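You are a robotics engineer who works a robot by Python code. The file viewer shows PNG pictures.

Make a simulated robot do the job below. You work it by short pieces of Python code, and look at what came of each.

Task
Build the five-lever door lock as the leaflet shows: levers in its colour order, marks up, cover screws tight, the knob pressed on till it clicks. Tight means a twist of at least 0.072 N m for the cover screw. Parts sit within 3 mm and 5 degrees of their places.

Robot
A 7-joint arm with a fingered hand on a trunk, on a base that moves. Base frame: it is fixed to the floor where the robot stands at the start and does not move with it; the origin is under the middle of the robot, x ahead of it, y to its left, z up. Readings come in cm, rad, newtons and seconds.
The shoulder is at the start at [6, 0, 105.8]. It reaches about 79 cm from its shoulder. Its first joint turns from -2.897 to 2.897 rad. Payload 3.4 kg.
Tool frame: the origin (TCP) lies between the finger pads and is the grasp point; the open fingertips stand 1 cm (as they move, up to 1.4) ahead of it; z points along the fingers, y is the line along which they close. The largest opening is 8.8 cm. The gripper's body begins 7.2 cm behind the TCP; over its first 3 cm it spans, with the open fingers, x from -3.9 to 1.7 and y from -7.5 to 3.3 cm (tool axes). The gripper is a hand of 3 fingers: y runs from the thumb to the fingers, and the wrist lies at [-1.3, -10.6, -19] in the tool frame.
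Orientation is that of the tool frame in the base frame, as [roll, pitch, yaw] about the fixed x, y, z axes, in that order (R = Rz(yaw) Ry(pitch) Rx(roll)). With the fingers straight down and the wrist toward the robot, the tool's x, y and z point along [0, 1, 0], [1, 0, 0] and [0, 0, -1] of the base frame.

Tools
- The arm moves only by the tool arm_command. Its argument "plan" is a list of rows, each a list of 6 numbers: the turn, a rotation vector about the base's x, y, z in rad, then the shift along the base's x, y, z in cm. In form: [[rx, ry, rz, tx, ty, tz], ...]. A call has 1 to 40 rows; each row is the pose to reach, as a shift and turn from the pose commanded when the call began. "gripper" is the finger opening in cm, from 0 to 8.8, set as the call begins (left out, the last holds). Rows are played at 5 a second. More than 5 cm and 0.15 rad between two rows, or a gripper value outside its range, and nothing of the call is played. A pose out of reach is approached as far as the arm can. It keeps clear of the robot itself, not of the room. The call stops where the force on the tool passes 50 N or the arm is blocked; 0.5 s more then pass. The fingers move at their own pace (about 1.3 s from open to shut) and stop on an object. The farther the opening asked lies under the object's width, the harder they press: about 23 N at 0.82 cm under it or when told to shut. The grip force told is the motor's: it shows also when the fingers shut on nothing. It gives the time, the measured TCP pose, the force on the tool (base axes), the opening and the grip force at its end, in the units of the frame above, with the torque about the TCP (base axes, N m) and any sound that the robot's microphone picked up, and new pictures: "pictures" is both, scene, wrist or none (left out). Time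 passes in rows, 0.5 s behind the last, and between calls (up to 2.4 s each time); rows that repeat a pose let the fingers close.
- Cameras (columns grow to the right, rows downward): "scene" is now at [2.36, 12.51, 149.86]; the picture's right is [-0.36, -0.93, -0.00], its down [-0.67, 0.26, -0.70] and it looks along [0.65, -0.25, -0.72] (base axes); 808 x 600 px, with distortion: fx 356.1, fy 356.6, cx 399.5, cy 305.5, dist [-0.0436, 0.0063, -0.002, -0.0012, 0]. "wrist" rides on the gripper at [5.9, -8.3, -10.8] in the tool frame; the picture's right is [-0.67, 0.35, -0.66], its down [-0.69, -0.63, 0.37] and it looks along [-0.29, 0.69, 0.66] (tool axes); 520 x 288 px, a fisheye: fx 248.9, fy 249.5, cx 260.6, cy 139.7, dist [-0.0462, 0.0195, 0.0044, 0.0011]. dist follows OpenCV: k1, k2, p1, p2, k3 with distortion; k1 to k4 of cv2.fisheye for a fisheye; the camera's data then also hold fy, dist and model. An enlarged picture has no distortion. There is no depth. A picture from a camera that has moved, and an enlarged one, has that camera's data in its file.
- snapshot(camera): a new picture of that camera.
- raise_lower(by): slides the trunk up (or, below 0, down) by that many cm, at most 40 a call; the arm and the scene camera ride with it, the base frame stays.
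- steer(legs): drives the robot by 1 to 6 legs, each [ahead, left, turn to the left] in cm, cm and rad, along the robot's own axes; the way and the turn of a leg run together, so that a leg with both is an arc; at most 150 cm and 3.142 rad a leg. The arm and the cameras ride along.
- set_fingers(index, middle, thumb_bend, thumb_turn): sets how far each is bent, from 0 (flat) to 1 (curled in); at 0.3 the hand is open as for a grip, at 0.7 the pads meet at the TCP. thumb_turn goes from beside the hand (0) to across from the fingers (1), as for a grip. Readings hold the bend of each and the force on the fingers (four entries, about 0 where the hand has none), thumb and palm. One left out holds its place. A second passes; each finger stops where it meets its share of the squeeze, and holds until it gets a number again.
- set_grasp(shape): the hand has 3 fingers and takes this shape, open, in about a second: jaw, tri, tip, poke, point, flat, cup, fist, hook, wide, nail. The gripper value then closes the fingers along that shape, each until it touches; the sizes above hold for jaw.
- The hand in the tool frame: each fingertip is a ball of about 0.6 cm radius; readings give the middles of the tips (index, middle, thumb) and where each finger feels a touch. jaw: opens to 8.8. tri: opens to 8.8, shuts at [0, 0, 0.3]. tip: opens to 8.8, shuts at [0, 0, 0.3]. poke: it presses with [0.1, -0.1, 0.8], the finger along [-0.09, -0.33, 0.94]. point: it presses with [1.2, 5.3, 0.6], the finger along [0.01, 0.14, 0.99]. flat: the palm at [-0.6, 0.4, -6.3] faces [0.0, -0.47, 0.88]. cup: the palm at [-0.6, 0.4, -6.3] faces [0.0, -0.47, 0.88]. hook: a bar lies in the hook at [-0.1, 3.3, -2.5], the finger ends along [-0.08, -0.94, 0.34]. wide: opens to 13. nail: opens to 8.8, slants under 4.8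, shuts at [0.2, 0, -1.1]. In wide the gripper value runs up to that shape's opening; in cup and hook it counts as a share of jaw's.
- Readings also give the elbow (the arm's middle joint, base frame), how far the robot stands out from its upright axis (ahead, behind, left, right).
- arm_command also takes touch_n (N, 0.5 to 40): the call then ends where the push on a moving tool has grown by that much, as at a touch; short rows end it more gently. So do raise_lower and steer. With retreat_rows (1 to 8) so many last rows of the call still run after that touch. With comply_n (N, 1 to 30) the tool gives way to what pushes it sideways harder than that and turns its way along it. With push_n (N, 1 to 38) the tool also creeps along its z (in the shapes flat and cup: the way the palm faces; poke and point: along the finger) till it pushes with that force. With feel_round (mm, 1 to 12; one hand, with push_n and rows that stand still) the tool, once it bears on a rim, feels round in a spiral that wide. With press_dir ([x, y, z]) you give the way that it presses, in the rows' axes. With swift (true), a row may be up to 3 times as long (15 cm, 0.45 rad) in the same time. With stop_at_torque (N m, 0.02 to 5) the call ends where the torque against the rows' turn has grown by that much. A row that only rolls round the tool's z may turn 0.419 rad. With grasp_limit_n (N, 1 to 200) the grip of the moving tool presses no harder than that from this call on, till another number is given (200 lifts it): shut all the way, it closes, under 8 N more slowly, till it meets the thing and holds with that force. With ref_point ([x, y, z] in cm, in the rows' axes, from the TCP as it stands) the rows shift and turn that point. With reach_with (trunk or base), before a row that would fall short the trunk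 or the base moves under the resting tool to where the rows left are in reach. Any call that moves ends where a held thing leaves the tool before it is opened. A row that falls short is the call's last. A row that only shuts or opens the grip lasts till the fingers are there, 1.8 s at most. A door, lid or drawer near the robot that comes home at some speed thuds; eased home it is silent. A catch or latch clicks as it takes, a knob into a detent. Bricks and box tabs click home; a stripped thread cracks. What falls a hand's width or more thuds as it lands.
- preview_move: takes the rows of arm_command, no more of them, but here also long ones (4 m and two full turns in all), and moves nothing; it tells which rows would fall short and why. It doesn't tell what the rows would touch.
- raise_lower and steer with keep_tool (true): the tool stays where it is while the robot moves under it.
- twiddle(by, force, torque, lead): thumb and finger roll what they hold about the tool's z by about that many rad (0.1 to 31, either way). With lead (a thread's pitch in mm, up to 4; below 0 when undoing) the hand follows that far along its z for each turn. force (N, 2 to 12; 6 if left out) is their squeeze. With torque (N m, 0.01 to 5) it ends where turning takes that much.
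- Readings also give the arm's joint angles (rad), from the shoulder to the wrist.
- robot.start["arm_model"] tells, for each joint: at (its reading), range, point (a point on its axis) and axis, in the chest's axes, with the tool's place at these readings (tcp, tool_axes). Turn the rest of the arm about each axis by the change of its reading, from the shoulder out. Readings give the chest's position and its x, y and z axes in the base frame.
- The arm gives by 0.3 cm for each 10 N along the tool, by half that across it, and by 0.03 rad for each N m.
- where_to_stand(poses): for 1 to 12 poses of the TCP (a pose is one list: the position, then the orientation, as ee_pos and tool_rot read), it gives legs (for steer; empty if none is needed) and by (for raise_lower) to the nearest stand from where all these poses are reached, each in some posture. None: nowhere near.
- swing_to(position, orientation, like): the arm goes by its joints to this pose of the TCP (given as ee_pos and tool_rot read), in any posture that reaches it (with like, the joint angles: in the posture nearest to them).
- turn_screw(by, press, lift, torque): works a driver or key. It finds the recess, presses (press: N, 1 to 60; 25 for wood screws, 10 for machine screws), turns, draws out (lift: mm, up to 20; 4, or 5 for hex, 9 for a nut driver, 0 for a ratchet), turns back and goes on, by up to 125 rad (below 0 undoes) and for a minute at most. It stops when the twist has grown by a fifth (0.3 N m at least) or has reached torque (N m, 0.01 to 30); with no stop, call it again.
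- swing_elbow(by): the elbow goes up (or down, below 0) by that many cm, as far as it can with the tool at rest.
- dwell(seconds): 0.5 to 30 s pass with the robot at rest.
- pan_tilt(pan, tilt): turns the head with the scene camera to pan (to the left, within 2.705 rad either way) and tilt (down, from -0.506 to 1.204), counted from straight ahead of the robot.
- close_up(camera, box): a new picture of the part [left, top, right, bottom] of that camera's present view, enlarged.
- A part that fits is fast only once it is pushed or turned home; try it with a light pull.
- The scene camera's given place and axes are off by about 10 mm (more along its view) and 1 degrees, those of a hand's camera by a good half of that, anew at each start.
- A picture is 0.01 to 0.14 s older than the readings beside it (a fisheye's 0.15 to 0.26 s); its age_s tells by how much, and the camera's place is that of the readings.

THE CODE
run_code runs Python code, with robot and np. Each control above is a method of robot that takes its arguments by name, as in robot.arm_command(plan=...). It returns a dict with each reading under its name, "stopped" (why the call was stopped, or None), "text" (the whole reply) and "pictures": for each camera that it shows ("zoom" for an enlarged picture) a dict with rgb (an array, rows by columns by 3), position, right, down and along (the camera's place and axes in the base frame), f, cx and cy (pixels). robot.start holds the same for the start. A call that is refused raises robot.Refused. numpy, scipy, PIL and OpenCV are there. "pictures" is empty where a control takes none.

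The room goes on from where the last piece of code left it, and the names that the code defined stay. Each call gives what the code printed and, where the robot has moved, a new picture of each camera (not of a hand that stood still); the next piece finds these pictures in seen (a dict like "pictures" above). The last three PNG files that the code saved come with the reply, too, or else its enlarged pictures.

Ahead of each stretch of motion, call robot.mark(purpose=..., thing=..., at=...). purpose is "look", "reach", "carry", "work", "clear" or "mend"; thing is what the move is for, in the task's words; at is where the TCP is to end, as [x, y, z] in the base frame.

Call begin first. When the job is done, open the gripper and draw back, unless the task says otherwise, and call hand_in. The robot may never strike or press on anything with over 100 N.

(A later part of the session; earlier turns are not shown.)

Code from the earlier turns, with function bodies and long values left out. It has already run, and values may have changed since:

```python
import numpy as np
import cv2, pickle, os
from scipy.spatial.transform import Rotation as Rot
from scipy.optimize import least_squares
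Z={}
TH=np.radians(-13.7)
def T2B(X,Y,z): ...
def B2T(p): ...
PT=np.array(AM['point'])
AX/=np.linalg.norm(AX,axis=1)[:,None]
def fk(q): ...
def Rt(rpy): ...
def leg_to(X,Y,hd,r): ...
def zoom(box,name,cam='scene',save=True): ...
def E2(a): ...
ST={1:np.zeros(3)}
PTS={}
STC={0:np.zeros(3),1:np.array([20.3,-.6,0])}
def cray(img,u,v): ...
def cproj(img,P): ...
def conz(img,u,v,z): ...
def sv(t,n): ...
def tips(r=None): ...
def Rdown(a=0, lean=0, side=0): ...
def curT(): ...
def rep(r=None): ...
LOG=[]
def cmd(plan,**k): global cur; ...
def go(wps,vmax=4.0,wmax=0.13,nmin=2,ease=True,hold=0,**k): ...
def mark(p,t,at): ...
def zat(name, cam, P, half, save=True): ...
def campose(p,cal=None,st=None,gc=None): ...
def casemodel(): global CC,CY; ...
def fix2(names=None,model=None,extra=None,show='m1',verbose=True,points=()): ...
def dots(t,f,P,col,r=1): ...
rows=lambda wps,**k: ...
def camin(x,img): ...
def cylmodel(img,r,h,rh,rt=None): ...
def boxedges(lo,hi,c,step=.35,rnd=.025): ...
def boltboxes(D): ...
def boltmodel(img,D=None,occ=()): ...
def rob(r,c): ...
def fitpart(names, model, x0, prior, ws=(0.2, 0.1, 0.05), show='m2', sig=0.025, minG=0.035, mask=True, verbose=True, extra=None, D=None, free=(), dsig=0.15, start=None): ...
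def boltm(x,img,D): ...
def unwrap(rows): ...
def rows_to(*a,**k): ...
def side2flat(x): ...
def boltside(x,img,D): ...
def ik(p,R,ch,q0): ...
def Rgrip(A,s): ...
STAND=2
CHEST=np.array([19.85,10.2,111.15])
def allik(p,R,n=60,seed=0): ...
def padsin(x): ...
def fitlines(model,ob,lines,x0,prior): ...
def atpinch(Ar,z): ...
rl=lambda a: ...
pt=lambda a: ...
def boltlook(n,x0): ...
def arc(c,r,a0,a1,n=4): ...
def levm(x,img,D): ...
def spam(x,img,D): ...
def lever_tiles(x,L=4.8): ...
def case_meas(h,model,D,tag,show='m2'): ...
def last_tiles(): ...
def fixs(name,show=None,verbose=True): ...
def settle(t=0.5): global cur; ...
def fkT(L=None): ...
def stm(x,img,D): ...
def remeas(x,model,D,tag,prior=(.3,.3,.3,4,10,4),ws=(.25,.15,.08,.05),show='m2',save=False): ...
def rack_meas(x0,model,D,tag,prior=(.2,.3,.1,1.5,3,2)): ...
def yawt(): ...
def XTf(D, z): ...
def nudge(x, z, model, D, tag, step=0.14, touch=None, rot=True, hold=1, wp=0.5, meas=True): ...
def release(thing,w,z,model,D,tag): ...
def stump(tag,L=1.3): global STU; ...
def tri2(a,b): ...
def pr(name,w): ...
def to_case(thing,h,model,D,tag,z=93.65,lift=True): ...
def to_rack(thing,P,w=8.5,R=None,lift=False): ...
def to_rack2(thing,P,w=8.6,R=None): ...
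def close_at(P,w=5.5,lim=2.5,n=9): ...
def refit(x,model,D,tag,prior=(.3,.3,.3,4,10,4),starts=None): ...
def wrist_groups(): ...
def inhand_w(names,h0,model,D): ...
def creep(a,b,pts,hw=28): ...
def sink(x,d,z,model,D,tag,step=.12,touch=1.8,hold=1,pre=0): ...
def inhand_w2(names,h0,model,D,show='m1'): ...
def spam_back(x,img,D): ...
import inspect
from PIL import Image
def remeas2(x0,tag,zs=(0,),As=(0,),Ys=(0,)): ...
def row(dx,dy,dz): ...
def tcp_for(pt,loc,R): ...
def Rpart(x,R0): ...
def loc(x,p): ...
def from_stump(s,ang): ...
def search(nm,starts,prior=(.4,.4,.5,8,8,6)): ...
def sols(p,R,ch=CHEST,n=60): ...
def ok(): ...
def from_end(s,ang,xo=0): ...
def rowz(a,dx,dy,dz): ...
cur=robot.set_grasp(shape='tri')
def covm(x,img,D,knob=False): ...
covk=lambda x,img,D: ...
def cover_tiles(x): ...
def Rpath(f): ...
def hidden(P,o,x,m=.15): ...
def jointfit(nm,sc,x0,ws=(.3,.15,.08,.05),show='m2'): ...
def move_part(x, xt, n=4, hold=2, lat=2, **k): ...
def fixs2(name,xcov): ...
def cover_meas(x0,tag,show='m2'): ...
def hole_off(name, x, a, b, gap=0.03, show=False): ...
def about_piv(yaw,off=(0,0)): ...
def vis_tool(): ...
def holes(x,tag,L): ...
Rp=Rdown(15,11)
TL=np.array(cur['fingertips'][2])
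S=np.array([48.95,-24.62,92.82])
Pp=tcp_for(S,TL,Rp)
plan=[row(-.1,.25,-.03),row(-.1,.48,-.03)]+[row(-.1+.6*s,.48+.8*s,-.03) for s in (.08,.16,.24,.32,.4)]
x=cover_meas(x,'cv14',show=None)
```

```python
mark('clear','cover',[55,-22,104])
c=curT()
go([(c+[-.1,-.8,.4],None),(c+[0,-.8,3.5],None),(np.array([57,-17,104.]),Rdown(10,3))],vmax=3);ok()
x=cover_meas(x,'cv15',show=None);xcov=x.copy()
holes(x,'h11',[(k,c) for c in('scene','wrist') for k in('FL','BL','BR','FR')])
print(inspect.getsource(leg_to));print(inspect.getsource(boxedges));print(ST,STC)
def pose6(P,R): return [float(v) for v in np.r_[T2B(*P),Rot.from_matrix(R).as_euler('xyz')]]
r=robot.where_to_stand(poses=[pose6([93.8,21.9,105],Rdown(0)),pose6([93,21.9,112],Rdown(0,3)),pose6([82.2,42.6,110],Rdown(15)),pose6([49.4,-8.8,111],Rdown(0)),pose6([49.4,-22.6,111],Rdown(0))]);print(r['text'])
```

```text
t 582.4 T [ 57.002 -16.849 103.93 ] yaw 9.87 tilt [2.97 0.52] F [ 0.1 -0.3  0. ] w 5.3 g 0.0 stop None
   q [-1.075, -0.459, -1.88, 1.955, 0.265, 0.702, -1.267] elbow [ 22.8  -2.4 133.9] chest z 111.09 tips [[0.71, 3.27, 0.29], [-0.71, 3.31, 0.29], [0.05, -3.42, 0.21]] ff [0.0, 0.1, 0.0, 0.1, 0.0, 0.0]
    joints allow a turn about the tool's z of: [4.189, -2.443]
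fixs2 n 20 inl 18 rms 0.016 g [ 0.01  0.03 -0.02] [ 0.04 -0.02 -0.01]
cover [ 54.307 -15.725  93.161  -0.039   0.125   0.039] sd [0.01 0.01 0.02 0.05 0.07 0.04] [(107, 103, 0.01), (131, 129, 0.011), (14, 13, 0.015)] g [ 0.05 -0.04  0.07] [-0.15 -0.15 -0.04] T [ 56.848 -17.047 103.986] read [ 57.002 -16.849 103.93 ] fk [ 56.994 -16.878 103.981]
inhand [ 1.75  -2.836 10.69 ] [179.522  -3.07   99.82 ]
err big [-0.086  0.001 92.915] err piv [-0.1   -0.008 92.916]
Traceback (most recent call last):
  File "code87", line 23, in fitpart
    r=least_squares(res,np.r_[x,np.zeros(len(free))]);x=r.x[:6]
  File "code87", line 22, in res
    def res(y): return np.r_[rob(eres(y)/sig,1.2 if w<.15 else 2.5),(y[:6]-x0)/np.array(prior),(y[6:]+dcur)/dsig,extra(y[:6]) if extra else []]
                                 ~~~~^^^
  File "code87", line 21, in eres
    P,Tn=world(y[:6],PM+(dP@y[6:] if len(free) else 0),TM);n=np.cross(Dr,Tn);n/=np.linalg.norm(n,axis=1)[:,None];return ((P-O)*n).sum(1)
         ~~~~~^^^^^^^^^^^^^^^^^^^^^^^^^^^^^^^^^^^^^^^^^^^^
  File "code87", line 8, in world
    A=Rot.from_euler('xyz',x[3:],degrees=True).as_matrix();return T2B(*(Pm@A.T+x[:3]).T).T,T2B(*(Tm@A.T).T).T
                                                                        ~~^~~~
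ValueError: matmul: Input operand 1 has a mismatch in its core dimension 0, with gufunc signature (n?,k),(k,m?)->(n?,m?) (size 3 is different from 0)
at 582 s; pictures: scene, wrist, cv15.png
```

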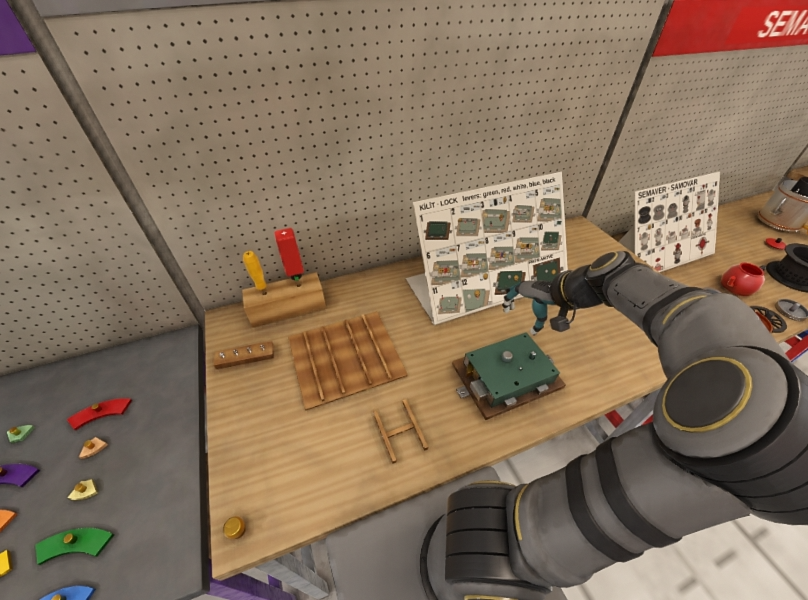

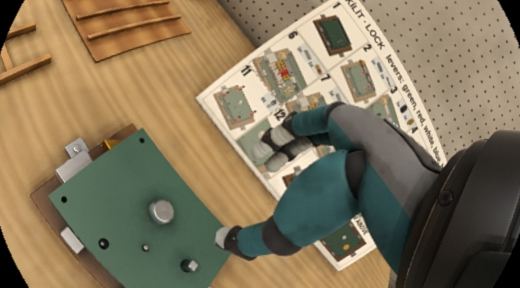

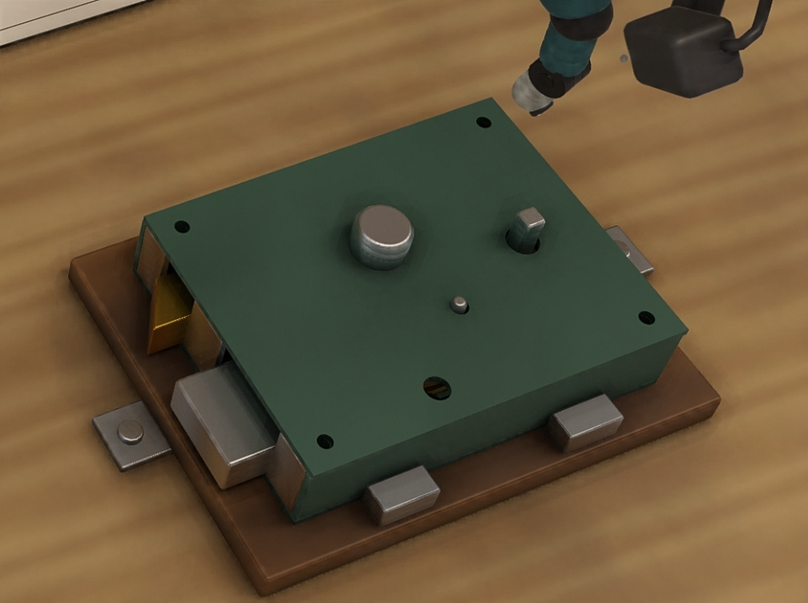

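```python
for n in ('s_drv','s1_drv','sc2'):
    Image.fromarray(Z[n]['rgb']).save(n+'.png'); print(n,Z[n]['rgb'].shape,Z[n]['stand'],B2T(np.array(Z[n]['position'])))
pose6=lambda P,R:[*map(float,T2B(*P)),*map(float,Rot.from_matrix(R).as_euler('xyz'))]
poses=[pose6((93.8,21.9,105),Rdown(0)),pose6((93.8,21.9,113),Rdown(0)),pose6((82.16,42.59,106),Rdown(0)),pose6((49.4,-22.6,108),Rdown(0)),pose6((59.4,-8.8,108),Rdown(0))]
r=robot.where_to_stand(poses=poses);print(r['text'])
r=robot.where_to_stand(poses=poses[:2]);print(r['text'])
```

```text
s_drv (603, 808, 3) 0 [ -0.67   12.713 149.86 ]
s1_drv (603, 808, 3) 1 [ 22.353  16.689 149.86 ]
sc2 (603, 808, 3) 2 [ 22.4    22.578 155.31 ]
legs: None
by: None
legs: None
by: None
at 582 s; pictures: scene, wrist, s_drv.png, s1_drv.png, sc2.png
```

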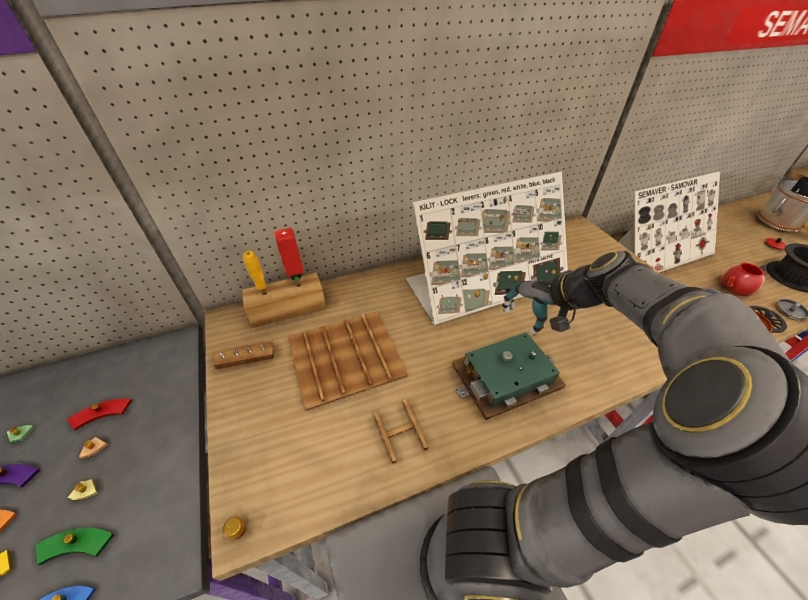

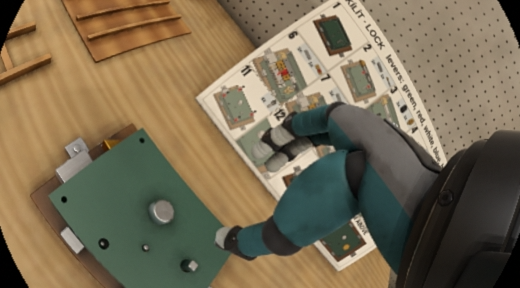

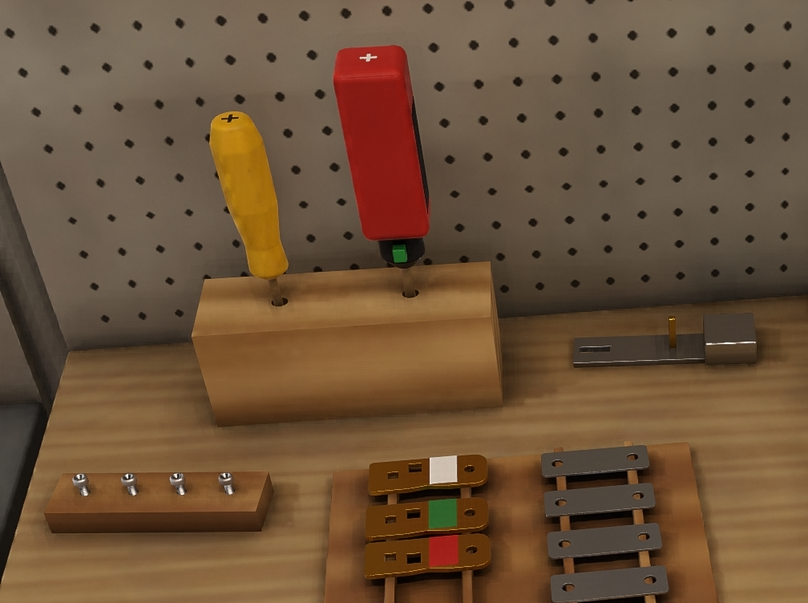

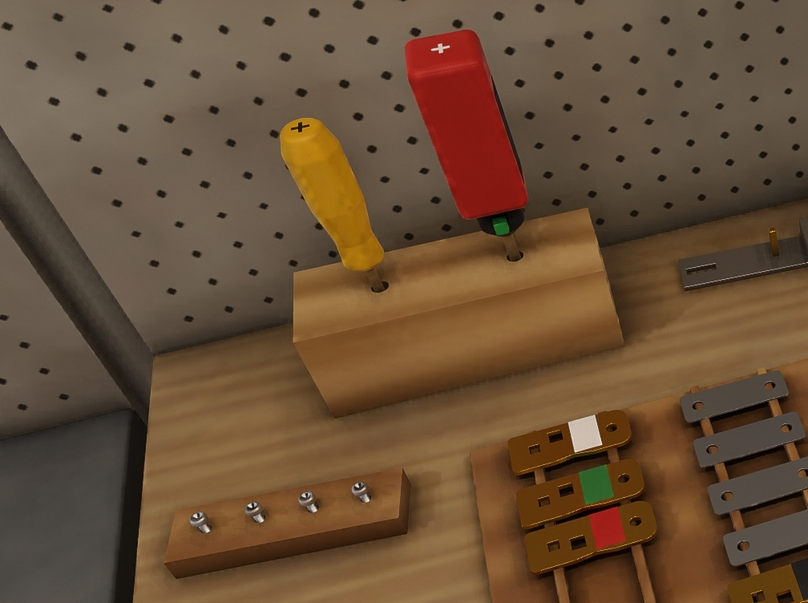

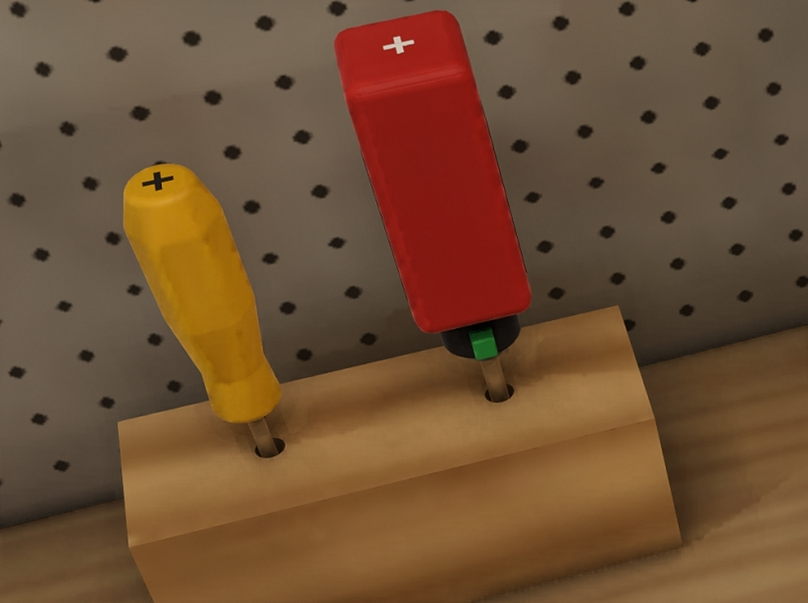

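```python
def stand_of(r):
    x,y,h=cur['robot x, y, heading']
    if r['legs'] is None: return None
    for a,b,th in r['legs']:
        if abs(th)<1e-6: d=np.array([a,b])
        else: d=(np.array([[np.sin(th),-(1-np.cos(th))],[1-np.cos(th),np.sin(th)]])/th)@np.array([a,b])
        c,s=np.cos(h),np.sin(h);x+=c*d[0]-s*d[1];y+=s*d[0]+c*d[1];h+=th
    return B2T(np.array([x,y,0]))[:2].round(1),round(np.degrees(h-TH),1),r['by']
for X in (86,88,90,91,92,93,93.8):
    r=robot.where_to_stand(poses=[pose6((X,21.9,105),Rdown(0))]);print(X,r['legs'],stand_of(r))
for ln in (3,6,10,15):
    r=robot.where_to_stand(poses=[pose6((93.8,21.9,105),Rdown(0,ln))]);print('lean',ln,B2T(Rdown(0,ln)[:,2]).round(2),r['legs'],stand_of(r))
print(robot.start['stands out'], robot.start['ee_pos'])
print([ (L['time_s'],L['stands out']) for L in LOG[:12]])
```

```text
86 [[15.0, 0.0, 0.0]] (array([35. , 10.2]), np.float64(-0.4), -20.0)
88 [[15.0, 0.0, 0.0]] (array([35. , 10.2]), np.float64(-0.4), -20.0)
90 [[15.0, 0.0, 0.0]] (array([35. , 10.2]), np.float64(-0.4), -20.0)
91 [[15.0, 0.0, 0.0]] (array([35. , 10.2]), np.float64(-0.4), -20.0)
92 [[15.0, 0.0, 0.0]] (array([35. , 10.2]), np.float64(-0.4), -20.0)
93 [[15.0, 0.0, 0.0]] (array([35. , 10.2]), np.float64(-0.4), -20.0)
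93.8 None None
lean 3 [ 0.05 -0.   -1.  ] [[15.0, 0.0, 0.0]] (array([35. , 10.2]), np.float64(-0.4), -20.0)
lean 6 [ 0.1  -0.   -0.99] [[15.0, 0.0, 0.0]] (array([35. , 10.2]), np.float64(-0.4), -20.0)
lean 10 [ 0.17 -0.   -0.98] [[15.0, 0.0, 0.0]] (array([35. , 10.2]), np.float64(-0.4), -20.0)
lean 15 [ 0.26 -0.   -0.97] [[15.0, 0.0, 0.0]] (array([35. , 10.2]), np.float64(-0.4), -20.0)
[33.3, 24.5, 24.0, 34.1] [26.92, -27.98, 123.65]
[(5.6, [47.0, 27.3, 26.5, 51.2]), (6.8, [47.0, 27.3, 26.5, 51.5]), (8.4, [46.9, 27.3, 26.5, 51.5]), (9.6, [47.0, 27.3, 26.5, 51.2]), (11.2, [46.2, 27.3, 26.5, 51.2]), (14.4, [41.9, 27.3, 26.5, 27.6]), (15.9, [41.9, 27.3, 26.5, 27.6]), (17.2, [41.8, 27.3, 26.5, 27.6]), (19.9, [42.1, 27.3, 26.5, 27.6]), (21.9, [42.1, 27.3, 26.5, 27.6]), (23.5, [42.0, 27.3, 26.5, 27.6]), (24.7, [42.0, 27.3, 26.5, 27.6])]
at 582 s; pictures: scene, wrist
```

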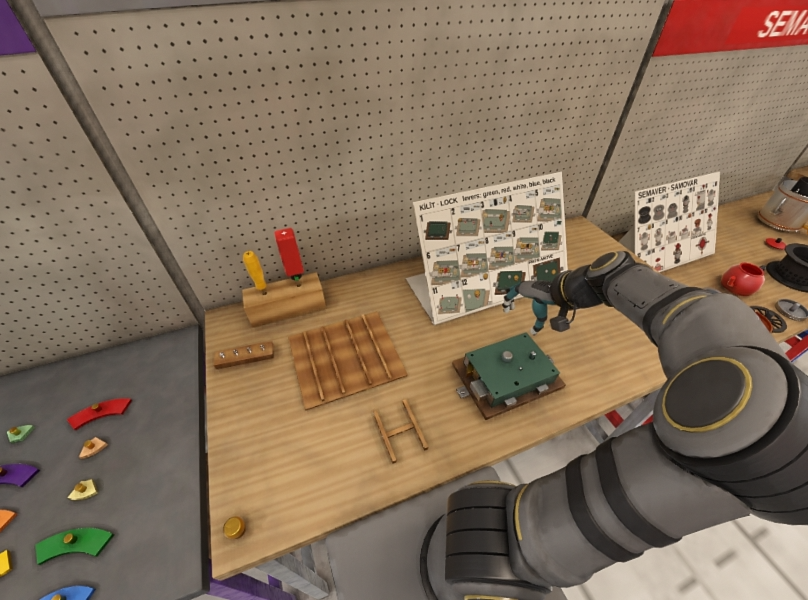

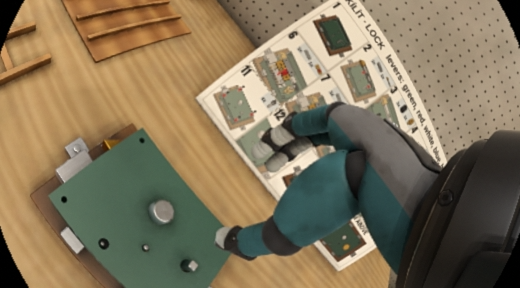

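```python
zoom([200,400,560,600],'gap')
v=robot.snapshot(camera='scene')['pictures']['scene'];v['cam']='scene';v['stand']=STAND;Z['now']=v
im=v['rgb'].copy()
for z,r,col in ((111.2,7,(255,0,0)),(95,9,(0,255,0)),(88,10,(0,255,255)),(80,11,(255,0,255))):
    a=np.linspace(0,2*np.pi,60);P=T2B(26+r*np.cos(a),10.2+r*np.sin(a),np.full(60,z)).T
    for u in cproj(v,P): cv2.circle(im,(int(u[0]),int(u[1])),1,col,-1)
Ys=np.linspace(-45,45,46)
for u in cproj(v,T2B(np.full(46,40.6),Ys,np.full(46,88.)).T): cv2.circle(im,(int(u[0]),int(u[1])),1,(255,255,0),-1)
Image.fromarray(im[380:600,180:620]).resize((1320,660),Image.BICUBIC).save('gap2.png')
print(robot.start['text'][:3000])
```

```text
time_s: 0.0
ee_pos: [26.92, -27.98, 123.65]
tool_rot: [3.139, -0.001, 1.571]
ft_force: [0.4, -0.3, 0.1]
wrist_torque: [-0.04, 0.01, 0.02]
width: 8.73
grip_force: 0.0
shape: jaw
bend: [0.3, 0.3, 0.3, 0.97]
finger forces: [0.0, 0.1, 0.0, 0.0, 0.0, 0.0]
fingertips: [[0.42, 4.94, 0.24], [-0.95, 5.02, 0.27], [0.01, -5.0, 0.12]]
joint angles: [-0.504, -0.515, -1.148, 1.407, -0.059, 1.438, -0.723]
elbow: [-2.61, -8.03, 128.93]
trunk travel left (down, up): [-53.1, 5.9]
robot x, y, heading: [-0.03, -0.24, 0.001]
stands out: [33.3, 24.5, 24.0, 34.1]
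chest position: [-0.11, -0.0, 105.75]
chest axes: [[1.0, 0.0, 0.0009], [0.0, 1.0, 0.0], [-0.0009, 0.0, 1.0]]
head pan, tilt: [-0.37, 0.801]
at 582 s; pictures: gap.png, gap2.png
```

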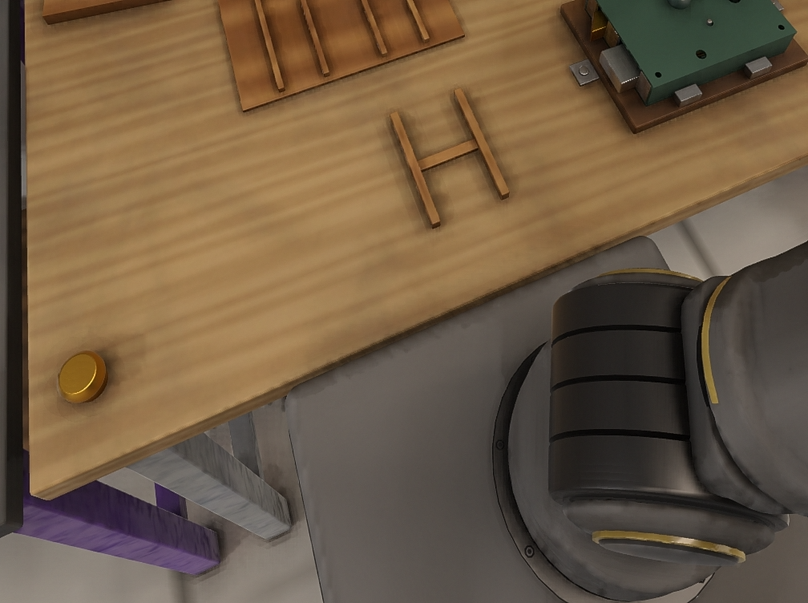

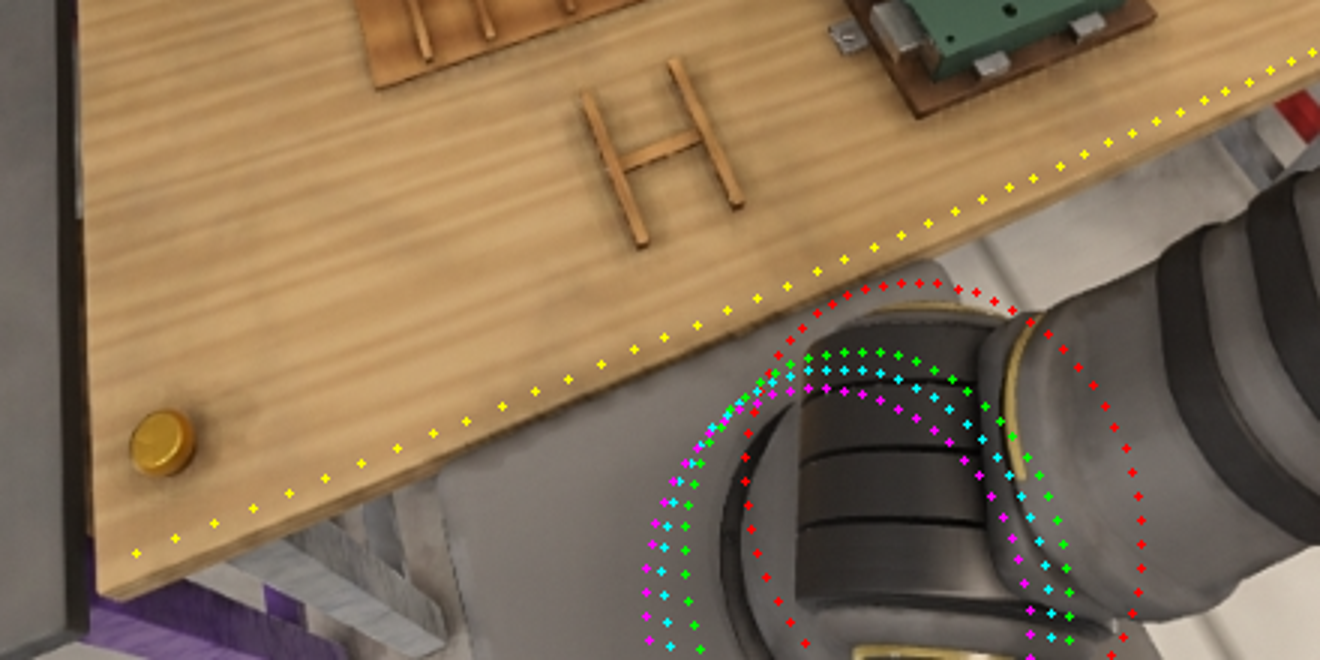

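```python
for z in (20,30,40,50,60,70,75,80,85):
    print(z,[B2T(conz('gap',u,v,z)).round(1)[:2] for u,v in ((287,395),(650,237),(327,600),(668,268))])
for z in (88,86,85,84): print('edge',z,[B2T(conz('gap',u,v,z)).round(1)[:2] for u,v in ((33,493),(400,338),(800,158),(400,346))])
print('leg',[B2T(conz('gap',u,v,0)).round(1)[:2] for u,v in ((290,528),(270,540),(220,562))])
print('ring',[ (z,[B2T(conz('gap',u,v,z)).round(1)[:2] for u,v in ((493,450),(548,342),(580,600))]) for z in (70,80,90,100)])
```

```text
20 [array([55.2, 35.9]), array([ 54.7, -27.1]), array([31.1, 36.3]), array([ 49.4, -27.2])]
30 [array([52.8, 34.9]), array([ 52.4, -23.4]), array([30.5, 35.3]), array([ 47.4, -23.5])]
40 [array([50.3, 33.9]), array([ 50. , -19.8]), array([29.8, 34.2]), array([ 45.4, -19.9])]
50 [array([47.9, 32.9]), array([ 47.6, -16.1]), array([29.2, 33.2]), array([ 43.4, -16.2])]
60 [array([45.5, 31.9]), array([ 45.2, -12.5]), array([28.5, 32.2]), array([ 41.4, -12.6])]
70 [array([43. , 30.9]), array([42.8, -8.8]), array([27.9, 31.2]), array([39.4, -8.9])]
75 [array([41.8, 30.4]), array([41.6, -7. ]), array([27.5, 30.6]), array([38.4, -7.1])]
80 [array([40.6, 29.9]), array([40.4, -5.2]), array([27.2, 30.1]), array([37.4, -5.2])]
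85 [array([39.4, 29.4]), array([39.2, -3.4]), array([26.9, 29.6]), array([36.4, -3.4])]
edge 88 [array([39.5, 46.9]), array([39.1, 20. ]), array([ 39.4, -18.8]), array([38.6, 20.2])]
edge 86 [array([40. , 47.6]), array([39.6, 19.9]), array([ 39.9, -20. ]), array([39.1, 20.1])]
edge 85 [array([40.3, 48. ]), array([39.9, 19.9]), array([ 40.1, -20.6]), array([39.3, 20.1])]
edge 84 [array([40.6, 48.3]), array([40.1, 19.8]), array([ 40.4, -21.2]), array([39.6, 20. ])]
leg [array([42.6, 41.5]), array([42.3, 44.7]), array([42.6, 52.4])]
ring [(70, [array([32. , 14.5]), array([37.9,  5.9]), array([20.2, 11.9])]), (80, [array([30.8, 15.4]), array([36.1,  7.8]), array([20.5, 13.2])]), (90, [array([29.7, 16.3]), array([34.2,  9.7]), array([20.7, 14.4])]), (100, [array([28.6, 17.2]), array([32.4, 11.7]), array([20.9, 15.6])])]
at 582 s; pictures: none, as the robot has not moved
```

```python
a=robot.start['pictures']['scene']['rgb'];b=Z['now']['rgb']
Image.fromarray(np.vstack([a[420:600,260:600],b[420:600,260:600]])).resize((1020,1080),Image.BICUBIC).save('cmp.png')
zoom([290,520,380,587],'gapL');zoom([440,440,530,507],'gapR')
```

```text
at 582 s; pictures: cmp.png, gapL.png, gapR.png
```

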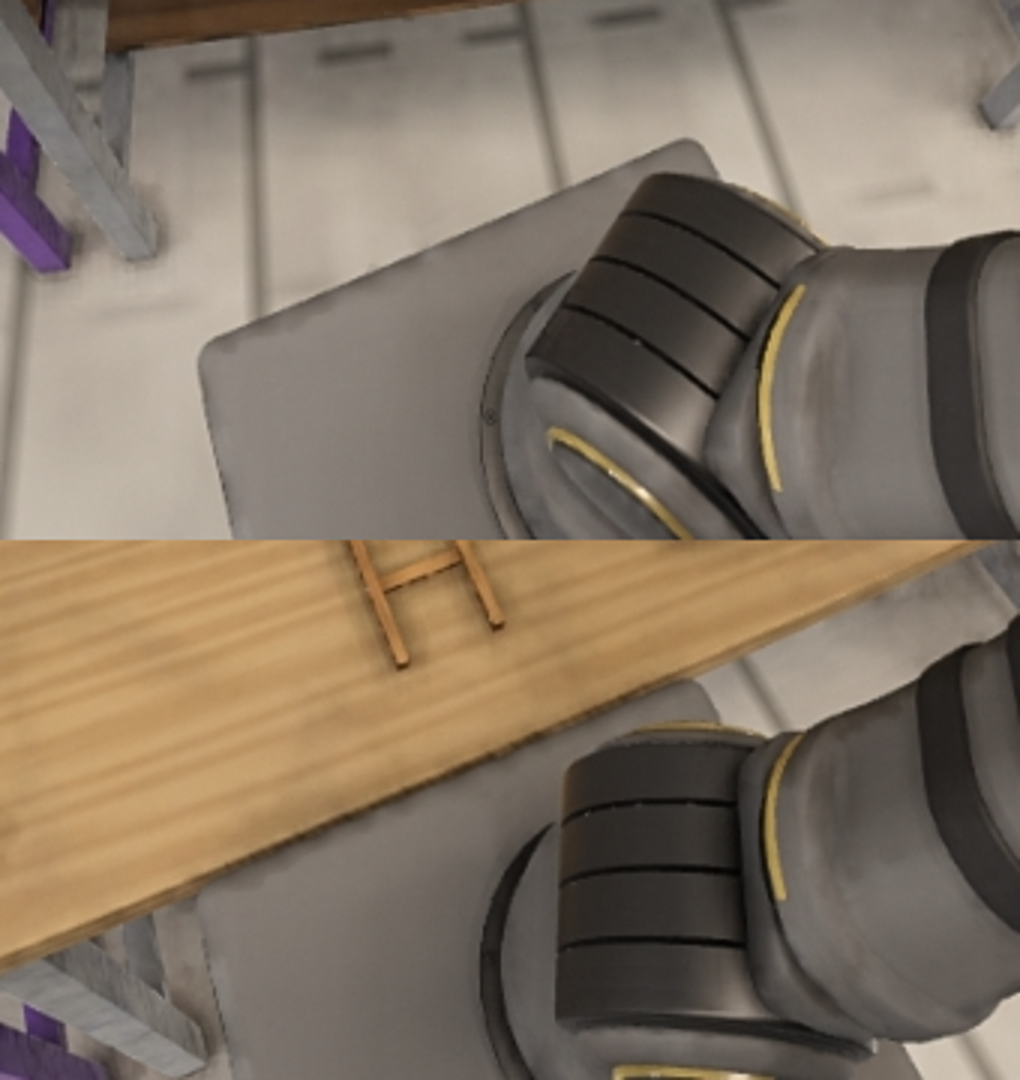

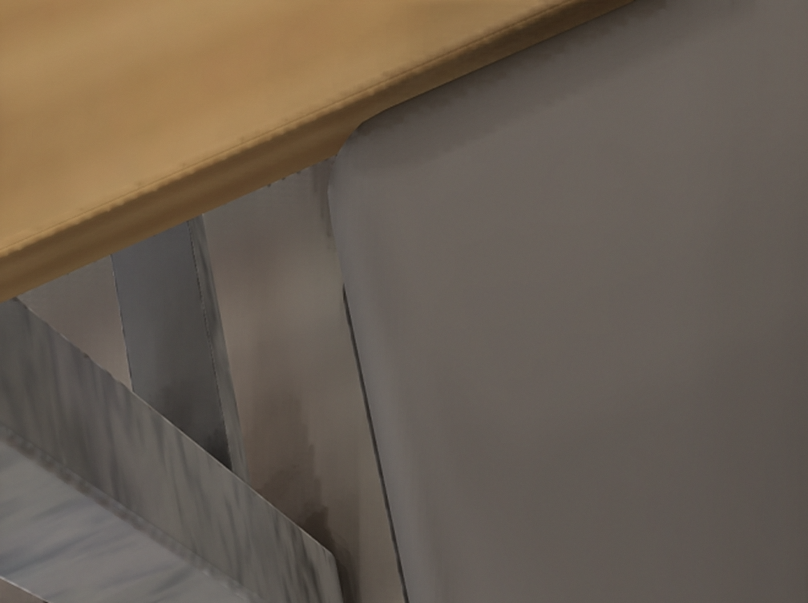

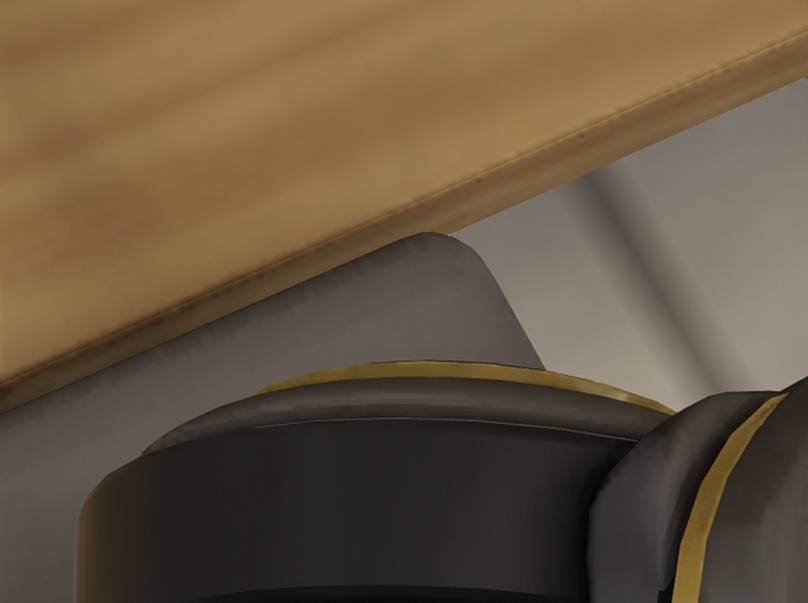

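```python
zoom([400,500,534,600],'ring')
print(PT.round(2) if hasattr(PT,'round') else PT, AX)
print([ (k,v['rgb'].shape) for k,v in Z.items() if v['rgb'].shape[:2]==(288,520)][:80])
print(campose(Z['ring'])[0], Z['ring']['position'])
```

```text
[[  6.08   0.   -15.32]
 [  6.1    0.     0.03]
 [  2.74  -1.86   6.83]
 [ -2.51  -8.34  23.4 ]
 [  2.31 -15.31  29.62]
 [ 16.54 -29.17  36.81]
 [ 20.75 -29.17  31.22]] [[-0.001  0.    -1.   ]
 [-0.484  0.875  0.   ]
 [-0.43  -0.238  0.871]
 [ 0.497  0.743  0.448]
 [ 0.674 -0.656  0.341]
 [ 0.529  0.75   0.398]
 [ 0.601 -0.    -0.799]]
[('_v', (288, 520, 3))]
[ 26.921  16.464 155.604] [ 27.1   16.69 155.23]
at 582 s; pictures: ring.png
```

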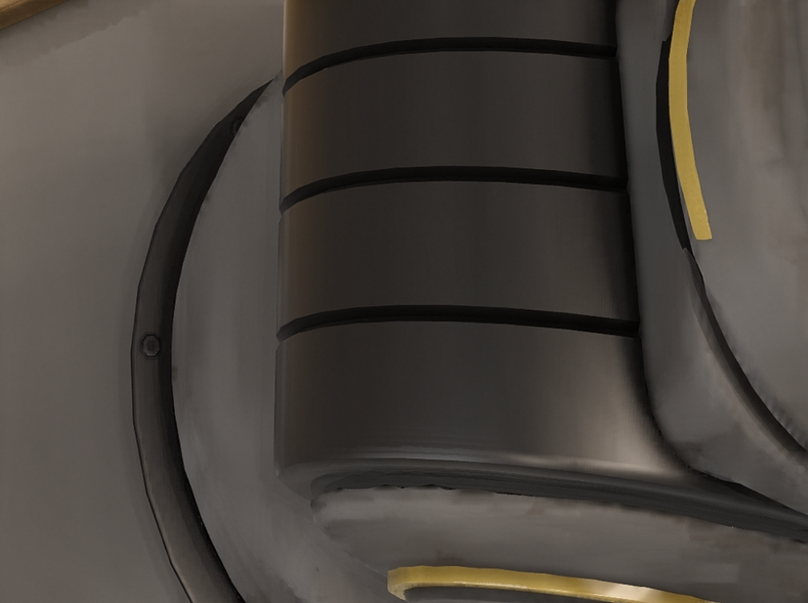

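```python
pts=[('ring',133,345),('ring',135,440),('ring',150,510),('ring',187,600),('ring',140,290),('ring',160,215),('ring',200,143),('ring',270,80),('gap',712,578),('gap',698,598)]
ax=B2T(np.array(cur['chest position'])+E2(-0.2437)@np.array([6.08,0,0]));print('axis',ax)
for z in (80,84,88,91,94,97):
    P=np.array([B2T(conz(*p,z))[:2] for p in pts])
    r=least_squares(lambda x:np.hypot(*(P-x[:2]).T)-x[2],[26,10,8]);print(z,r.x.round(2),np.abs(r.fun).max().round(2),'plate',[B2T(conz(*p,z))[:2].round(2) for p in (('gapL',365,120),('gapL',635,0),('gapR',420,233),('gapR',0,412),('gapL',400,603),('gapL',340,260),('gapR',545,368))])
print([B2T(conz(*p,88.04))[:2].round(2) for p in (('gapL',0,258),('gapL',560,0),('gapR',0,385),('gapR',808,28))])
print([B2T(conz(*p,85.5))[:2].round(2) for p in (('gapL',0,303),('gapL',330,158),('gapR',450,235),('gapR',808,77))])
```

```text
axis [ 25.981  10.042 111.09 ]
80 [26.75  6.96  9.45] 0.06 plate [array([41.  , 29.18]), array([41.01, 23.  ]), array([40.85, -4.27]), array([40.99,  6.86]), array([32.69, 30.49]), array([38.71, 30.28]), array([37.15, -5.35])]
84 [26.51  7.77  8.95] 0.06 plate [array([40.01, 28.82]), array([40.02, 22.97]), array([39.87, -2.86]), array([40.  ,  7.68]), array([32.14, 30.06]), array([37.84, 29.86]), array([36.36, -3.89])]
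88 [26.27  8.59  8.45] 0.05 plate [array([39.02, 28.46]), array([39.03, 22.94]), array([38.88, -1.45]), array([39.01,  8.5 ]), array([31.59, 29.63]), array([36.97, 29.44]), array([35.57, -2.42])]
91 [26.09  9.2   8.07] 0.05 plate [array([38.28, 28.19]), array([38.29, 22.91]), array([38.15, -0.39]), array([38.26,  9.11]), array([31.17, 29.31]), array([36.31, 29.13]), array([34.98, -1.32])]
94 [25.91  9.81  7.7 ] 0.05 plate [array([37.53, 27.92]), array([37.54, 22.89]), array([37.41,  0.67]), array([37.52,  9.73]), array([30.76, 28.99]), array([35.66, 28.81]), array([34.39, -0.22])]
97 [25.74 10.42  7.32] 0.05 plate [array([36.79, 27.65]), array([36.8 , 22.86]), array([36.67,  1.72]), array([36.78, 10.34]), array([30.34, 28.67]), array([35.01, 28.5 ]), array([33.8 ,  0.88])]
[array([39.38, 35.45]), array([39.58, 24.33]), array([39.46,  8.28]), array([ 39.5 , -11.88])]
[array([39.28, 36.05]), array([39.26, 29.49]), array([39.22, -2.92]), array([ 39.2 , -12.46])]
at 582 s; pictures: none, as the robot has not moved
```

```python
leg=leg_to(21.0,15.0,cur['robot x, y, heading'][2],cur);print(leg)
mark('reach','electric screwdriver',curT()+[1,4.73,0])
cur=robot.steer(legs=[leg]);LOG.append({a:b for a,b in cur.items() if a!='pictures'});rep()
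x,y,h=cur['robot x, y, heading'];print(B2T(np.array([x,y,0])),h,cur['chest position'],cur['chest axes'])
STAND=3;STC[3]=np.array([x,y,0.]);ST[3]=np.zeros(3)
zoom([200,400,560,600],'gap3')
zat('drv3','scene',(93.8,24,102),67)
```

```text
[0.9606440333626709, 4.736163452348928, 0.0]
t 583.4 T [ 57.858 -12.338 103.92 ] yaw 9.87 tilt [2.97 0.52] F [ 0.4  0.3 -0.5] w 5.3 g 0.0 stop None
   q [-1.075, -0.461, -1.88, 1.955, 0.264, 0.702, -1.267] elbow [ 23.6   2.5 134. ] chest z 111.07 tips [[0.71, 3.27, 0.29], [-0.71, 3.31, 0.29], [0.05, -3.42, 0.21]] ff [0.0, 0.1, 0.0, 0.0, 0.0, 0.0]
[20.691 14.853  0.   ] -0.24 [23.66, 9.29, 111.07] [[0.9705, -0.2412, 0.0009], [0.2412, 0.9705, 0.001], [-0.0011, -0.0007, 1.0]]
at 583 s; pictures: scene, wrist, gap3.png, drv3.png
```

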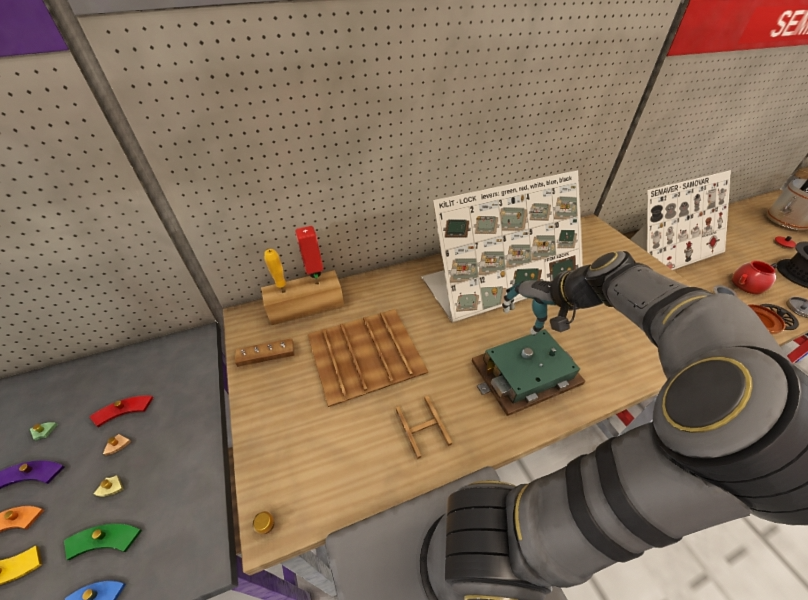

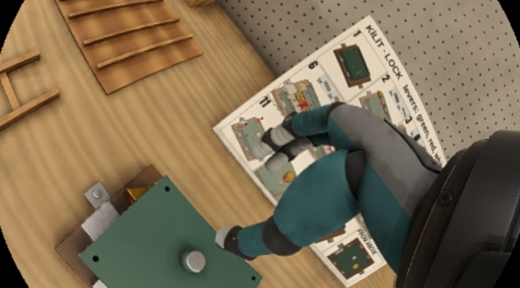

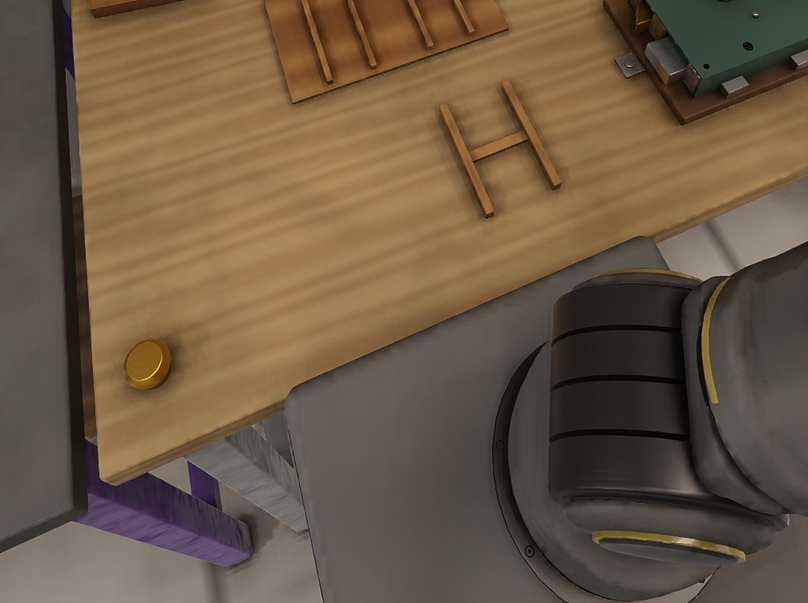

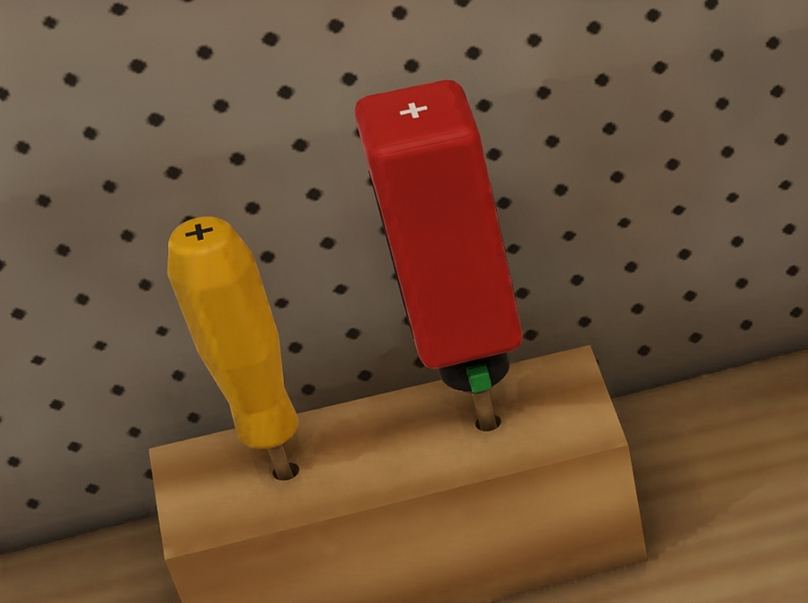

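```python
print(B2T(np.array(cur['chest position'])), CHEST)
p,R,_=fk(np.array(cur['joint angles']))
CH3=np.array(cur['ee_pos'])-E2(-0.2437)@p; print(CH3,B2T(CH3))
def fkT(L=None):
    L=L or cur;p,R,_=fk(np.array(L['joint angles']));return B2T(CH3+E2(-0.2437)@p)
CHEST=B2T(CH3)
def triN(obs):
    A=np.zeros((3,3));b=np.zeros(3);rs=[cray(*o) for o in obs]
    for o,d in rs: d=d/np.linalg.norm(d);M=np.eye(3)-np.outer(d,d);A+=M;b+=M@o
    P=np.linalg.solve(A,b);return B2T(P).round(2),[round(float(np.linalg.norm(np.cross(P-o,d/np.linalg.norm(d)))),2) for o,d in rs]
print('top',triN([('s_drv',368,57.5),('s1_drv',440.5,48),('sc2',398.5,44.5),('drv3',413.5,110.5)]))
print('hole',triN([('s_drv',410,293),('s1_drv',515,256),('sc2',499,393),('drv3',487.5,423)]))
print('ytop',triN([('s_drv',230,118),('s1_drv',300,127),('sc2',157.5,181),('drv3',199.5,232)]))
print('green end',triN([('s_drv',400,256),('s1_drv',502,229),('sc2',485,352),('drv3',480.5,384)]))
zat('drv3b','scene',(93.8,21.9,103),40)
```

```text
[ 20.787  14.629 111.07 ] [ 19.85  10.2  111.15]
[ 23.607   9.351 111.134] [ 20.721  14.676 111.134]
top (array([ 93.67,  21.94, 110.62]), [0.01, 0.01, 0.02, 0.02])
hole (array([93.45, 21.87, 95.07]), [0.02, 0.01, 0.03, 0.03])
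ytop (array([ 93.37,  30.59, 107.65]), [0.01, 0.01, 0.02, 0.01])
green end (array([91.47, 21.92, 98.87]), [0.05, 0.04, 0.08, 0.04])
at 583 s; pictures: drv3b.png
```

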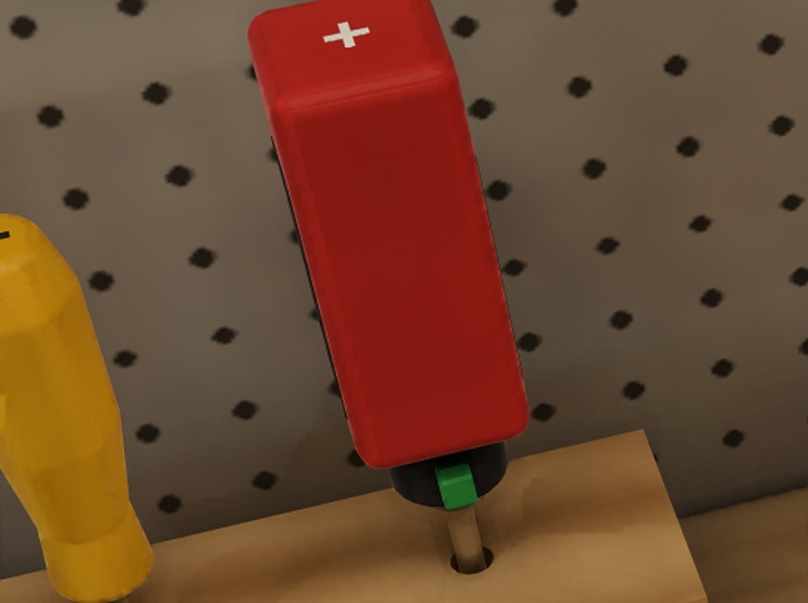

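```python
def drawseg(im,img,P,Q,col=(0,255,255),n=30):
    pts=np.array([T2B(*(np.array(P)+(np.array(Q)-np.array(P))*t)) for t in np.linspace(0,1,n)])
    for u in cproj(img,pts): cv2.circle(im,(int(round(u[0])),int(round(u[1]))),1,col,-1)
def drvbox(img,top,hole,dx,dy,L,yaw=0):
    im=Z[img]['rgb'].copy();top=np.array(top);a=np.array(hole)-top;a/=np.linalg.norm(a)
    ex=E2(np.radians(yaw))@np.array([1.,0,0]);ex-=a*(ex@a);ex/=np.linalg.norm(ex);ey=np.cross(-a,ex)
    C=[top+sx*dx/2*ex+sy*dy/2*ey for sx,sy in ((1,1),(1,-1),(-1,-1),(-1,1))]
    for i in range(4):
        drawseg(im,img,C[i],C[(i+1)%4],n=12);drawseg(im,img,C[i],C[i]+a*L);drawseg(im,img,C[i]+a*L,C[(i+1)%4]+a*L,n=12)
    return im
top=(93.67,21.94,110.62);hole=(93.45,21.87,95.07)
sv(np.hstack([drvbox('drv3b',top,hole,4.0,3.6,11)[:,200:620],drvbox('s_drv',top,hole,4.0,3.6,11)[:,250:520],drvbox('s1_drv',top,hole,4.0,3.6,11)[:,330:620]]),'box')
print([B2T(conz('drv3b',u,v,95.07)).round(2) for u,v in ((450,564),(493,556),(470,574),(472,548))])
f=Z['drv3b']['f'];print(f,np.linalg.norm(campose(Z['drv3b'])[0]-T2B(93.45,21.87,96)))
```

```text
[array([93.5 , 22.41, 95.07]), array([93.39, 21.33, 95.07]), array([92.94, 22.03, 95.07]), array([93.89, 21.76, 95.07])]
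3565.1 92.34669958209795
at 583 s; pictures: box.png
```

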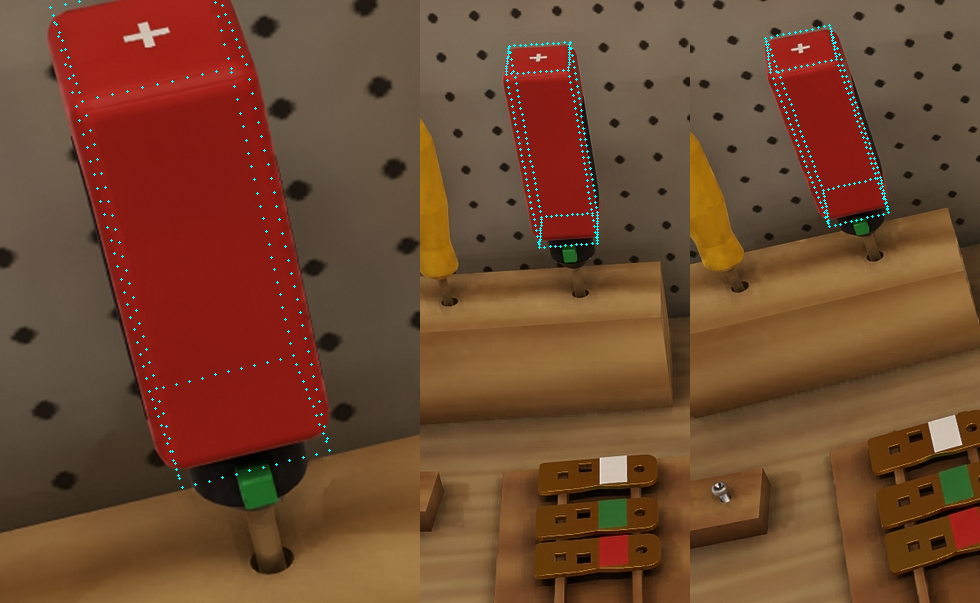

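```python
zat('hand','scene',curT()+[-1,0,4],45)
zoom([200,60,440,288],'handw','wrist')
im=Z['hand']['rgb'].copy()
def tl(p): return B2T(np.array(cur['ee_pos'])+Rt(cur['tool_rot'])@np.array(p,float))
def boxin(im,img,zt):
    C=[(2,2),(2,-2),(-2,-2),(-2,2)]
    for i in range(4):
        drawseg(im,img,tl((*C[i],zt)),tl((*C[(i+1)%4],zt)),n=14);drawseg(im,img,tl((*C[i],zt)),tl((*C[i],0)),n=14,col=(255,255,0))
    return im
sv(boxin(im,'hand',-4.0),'hand');sv(boxin(Z['handw']['rgb'].copy(),'handw',-4.0),'handw')
```

```text
at 583 s; pictures: hand.png, handw.png
```

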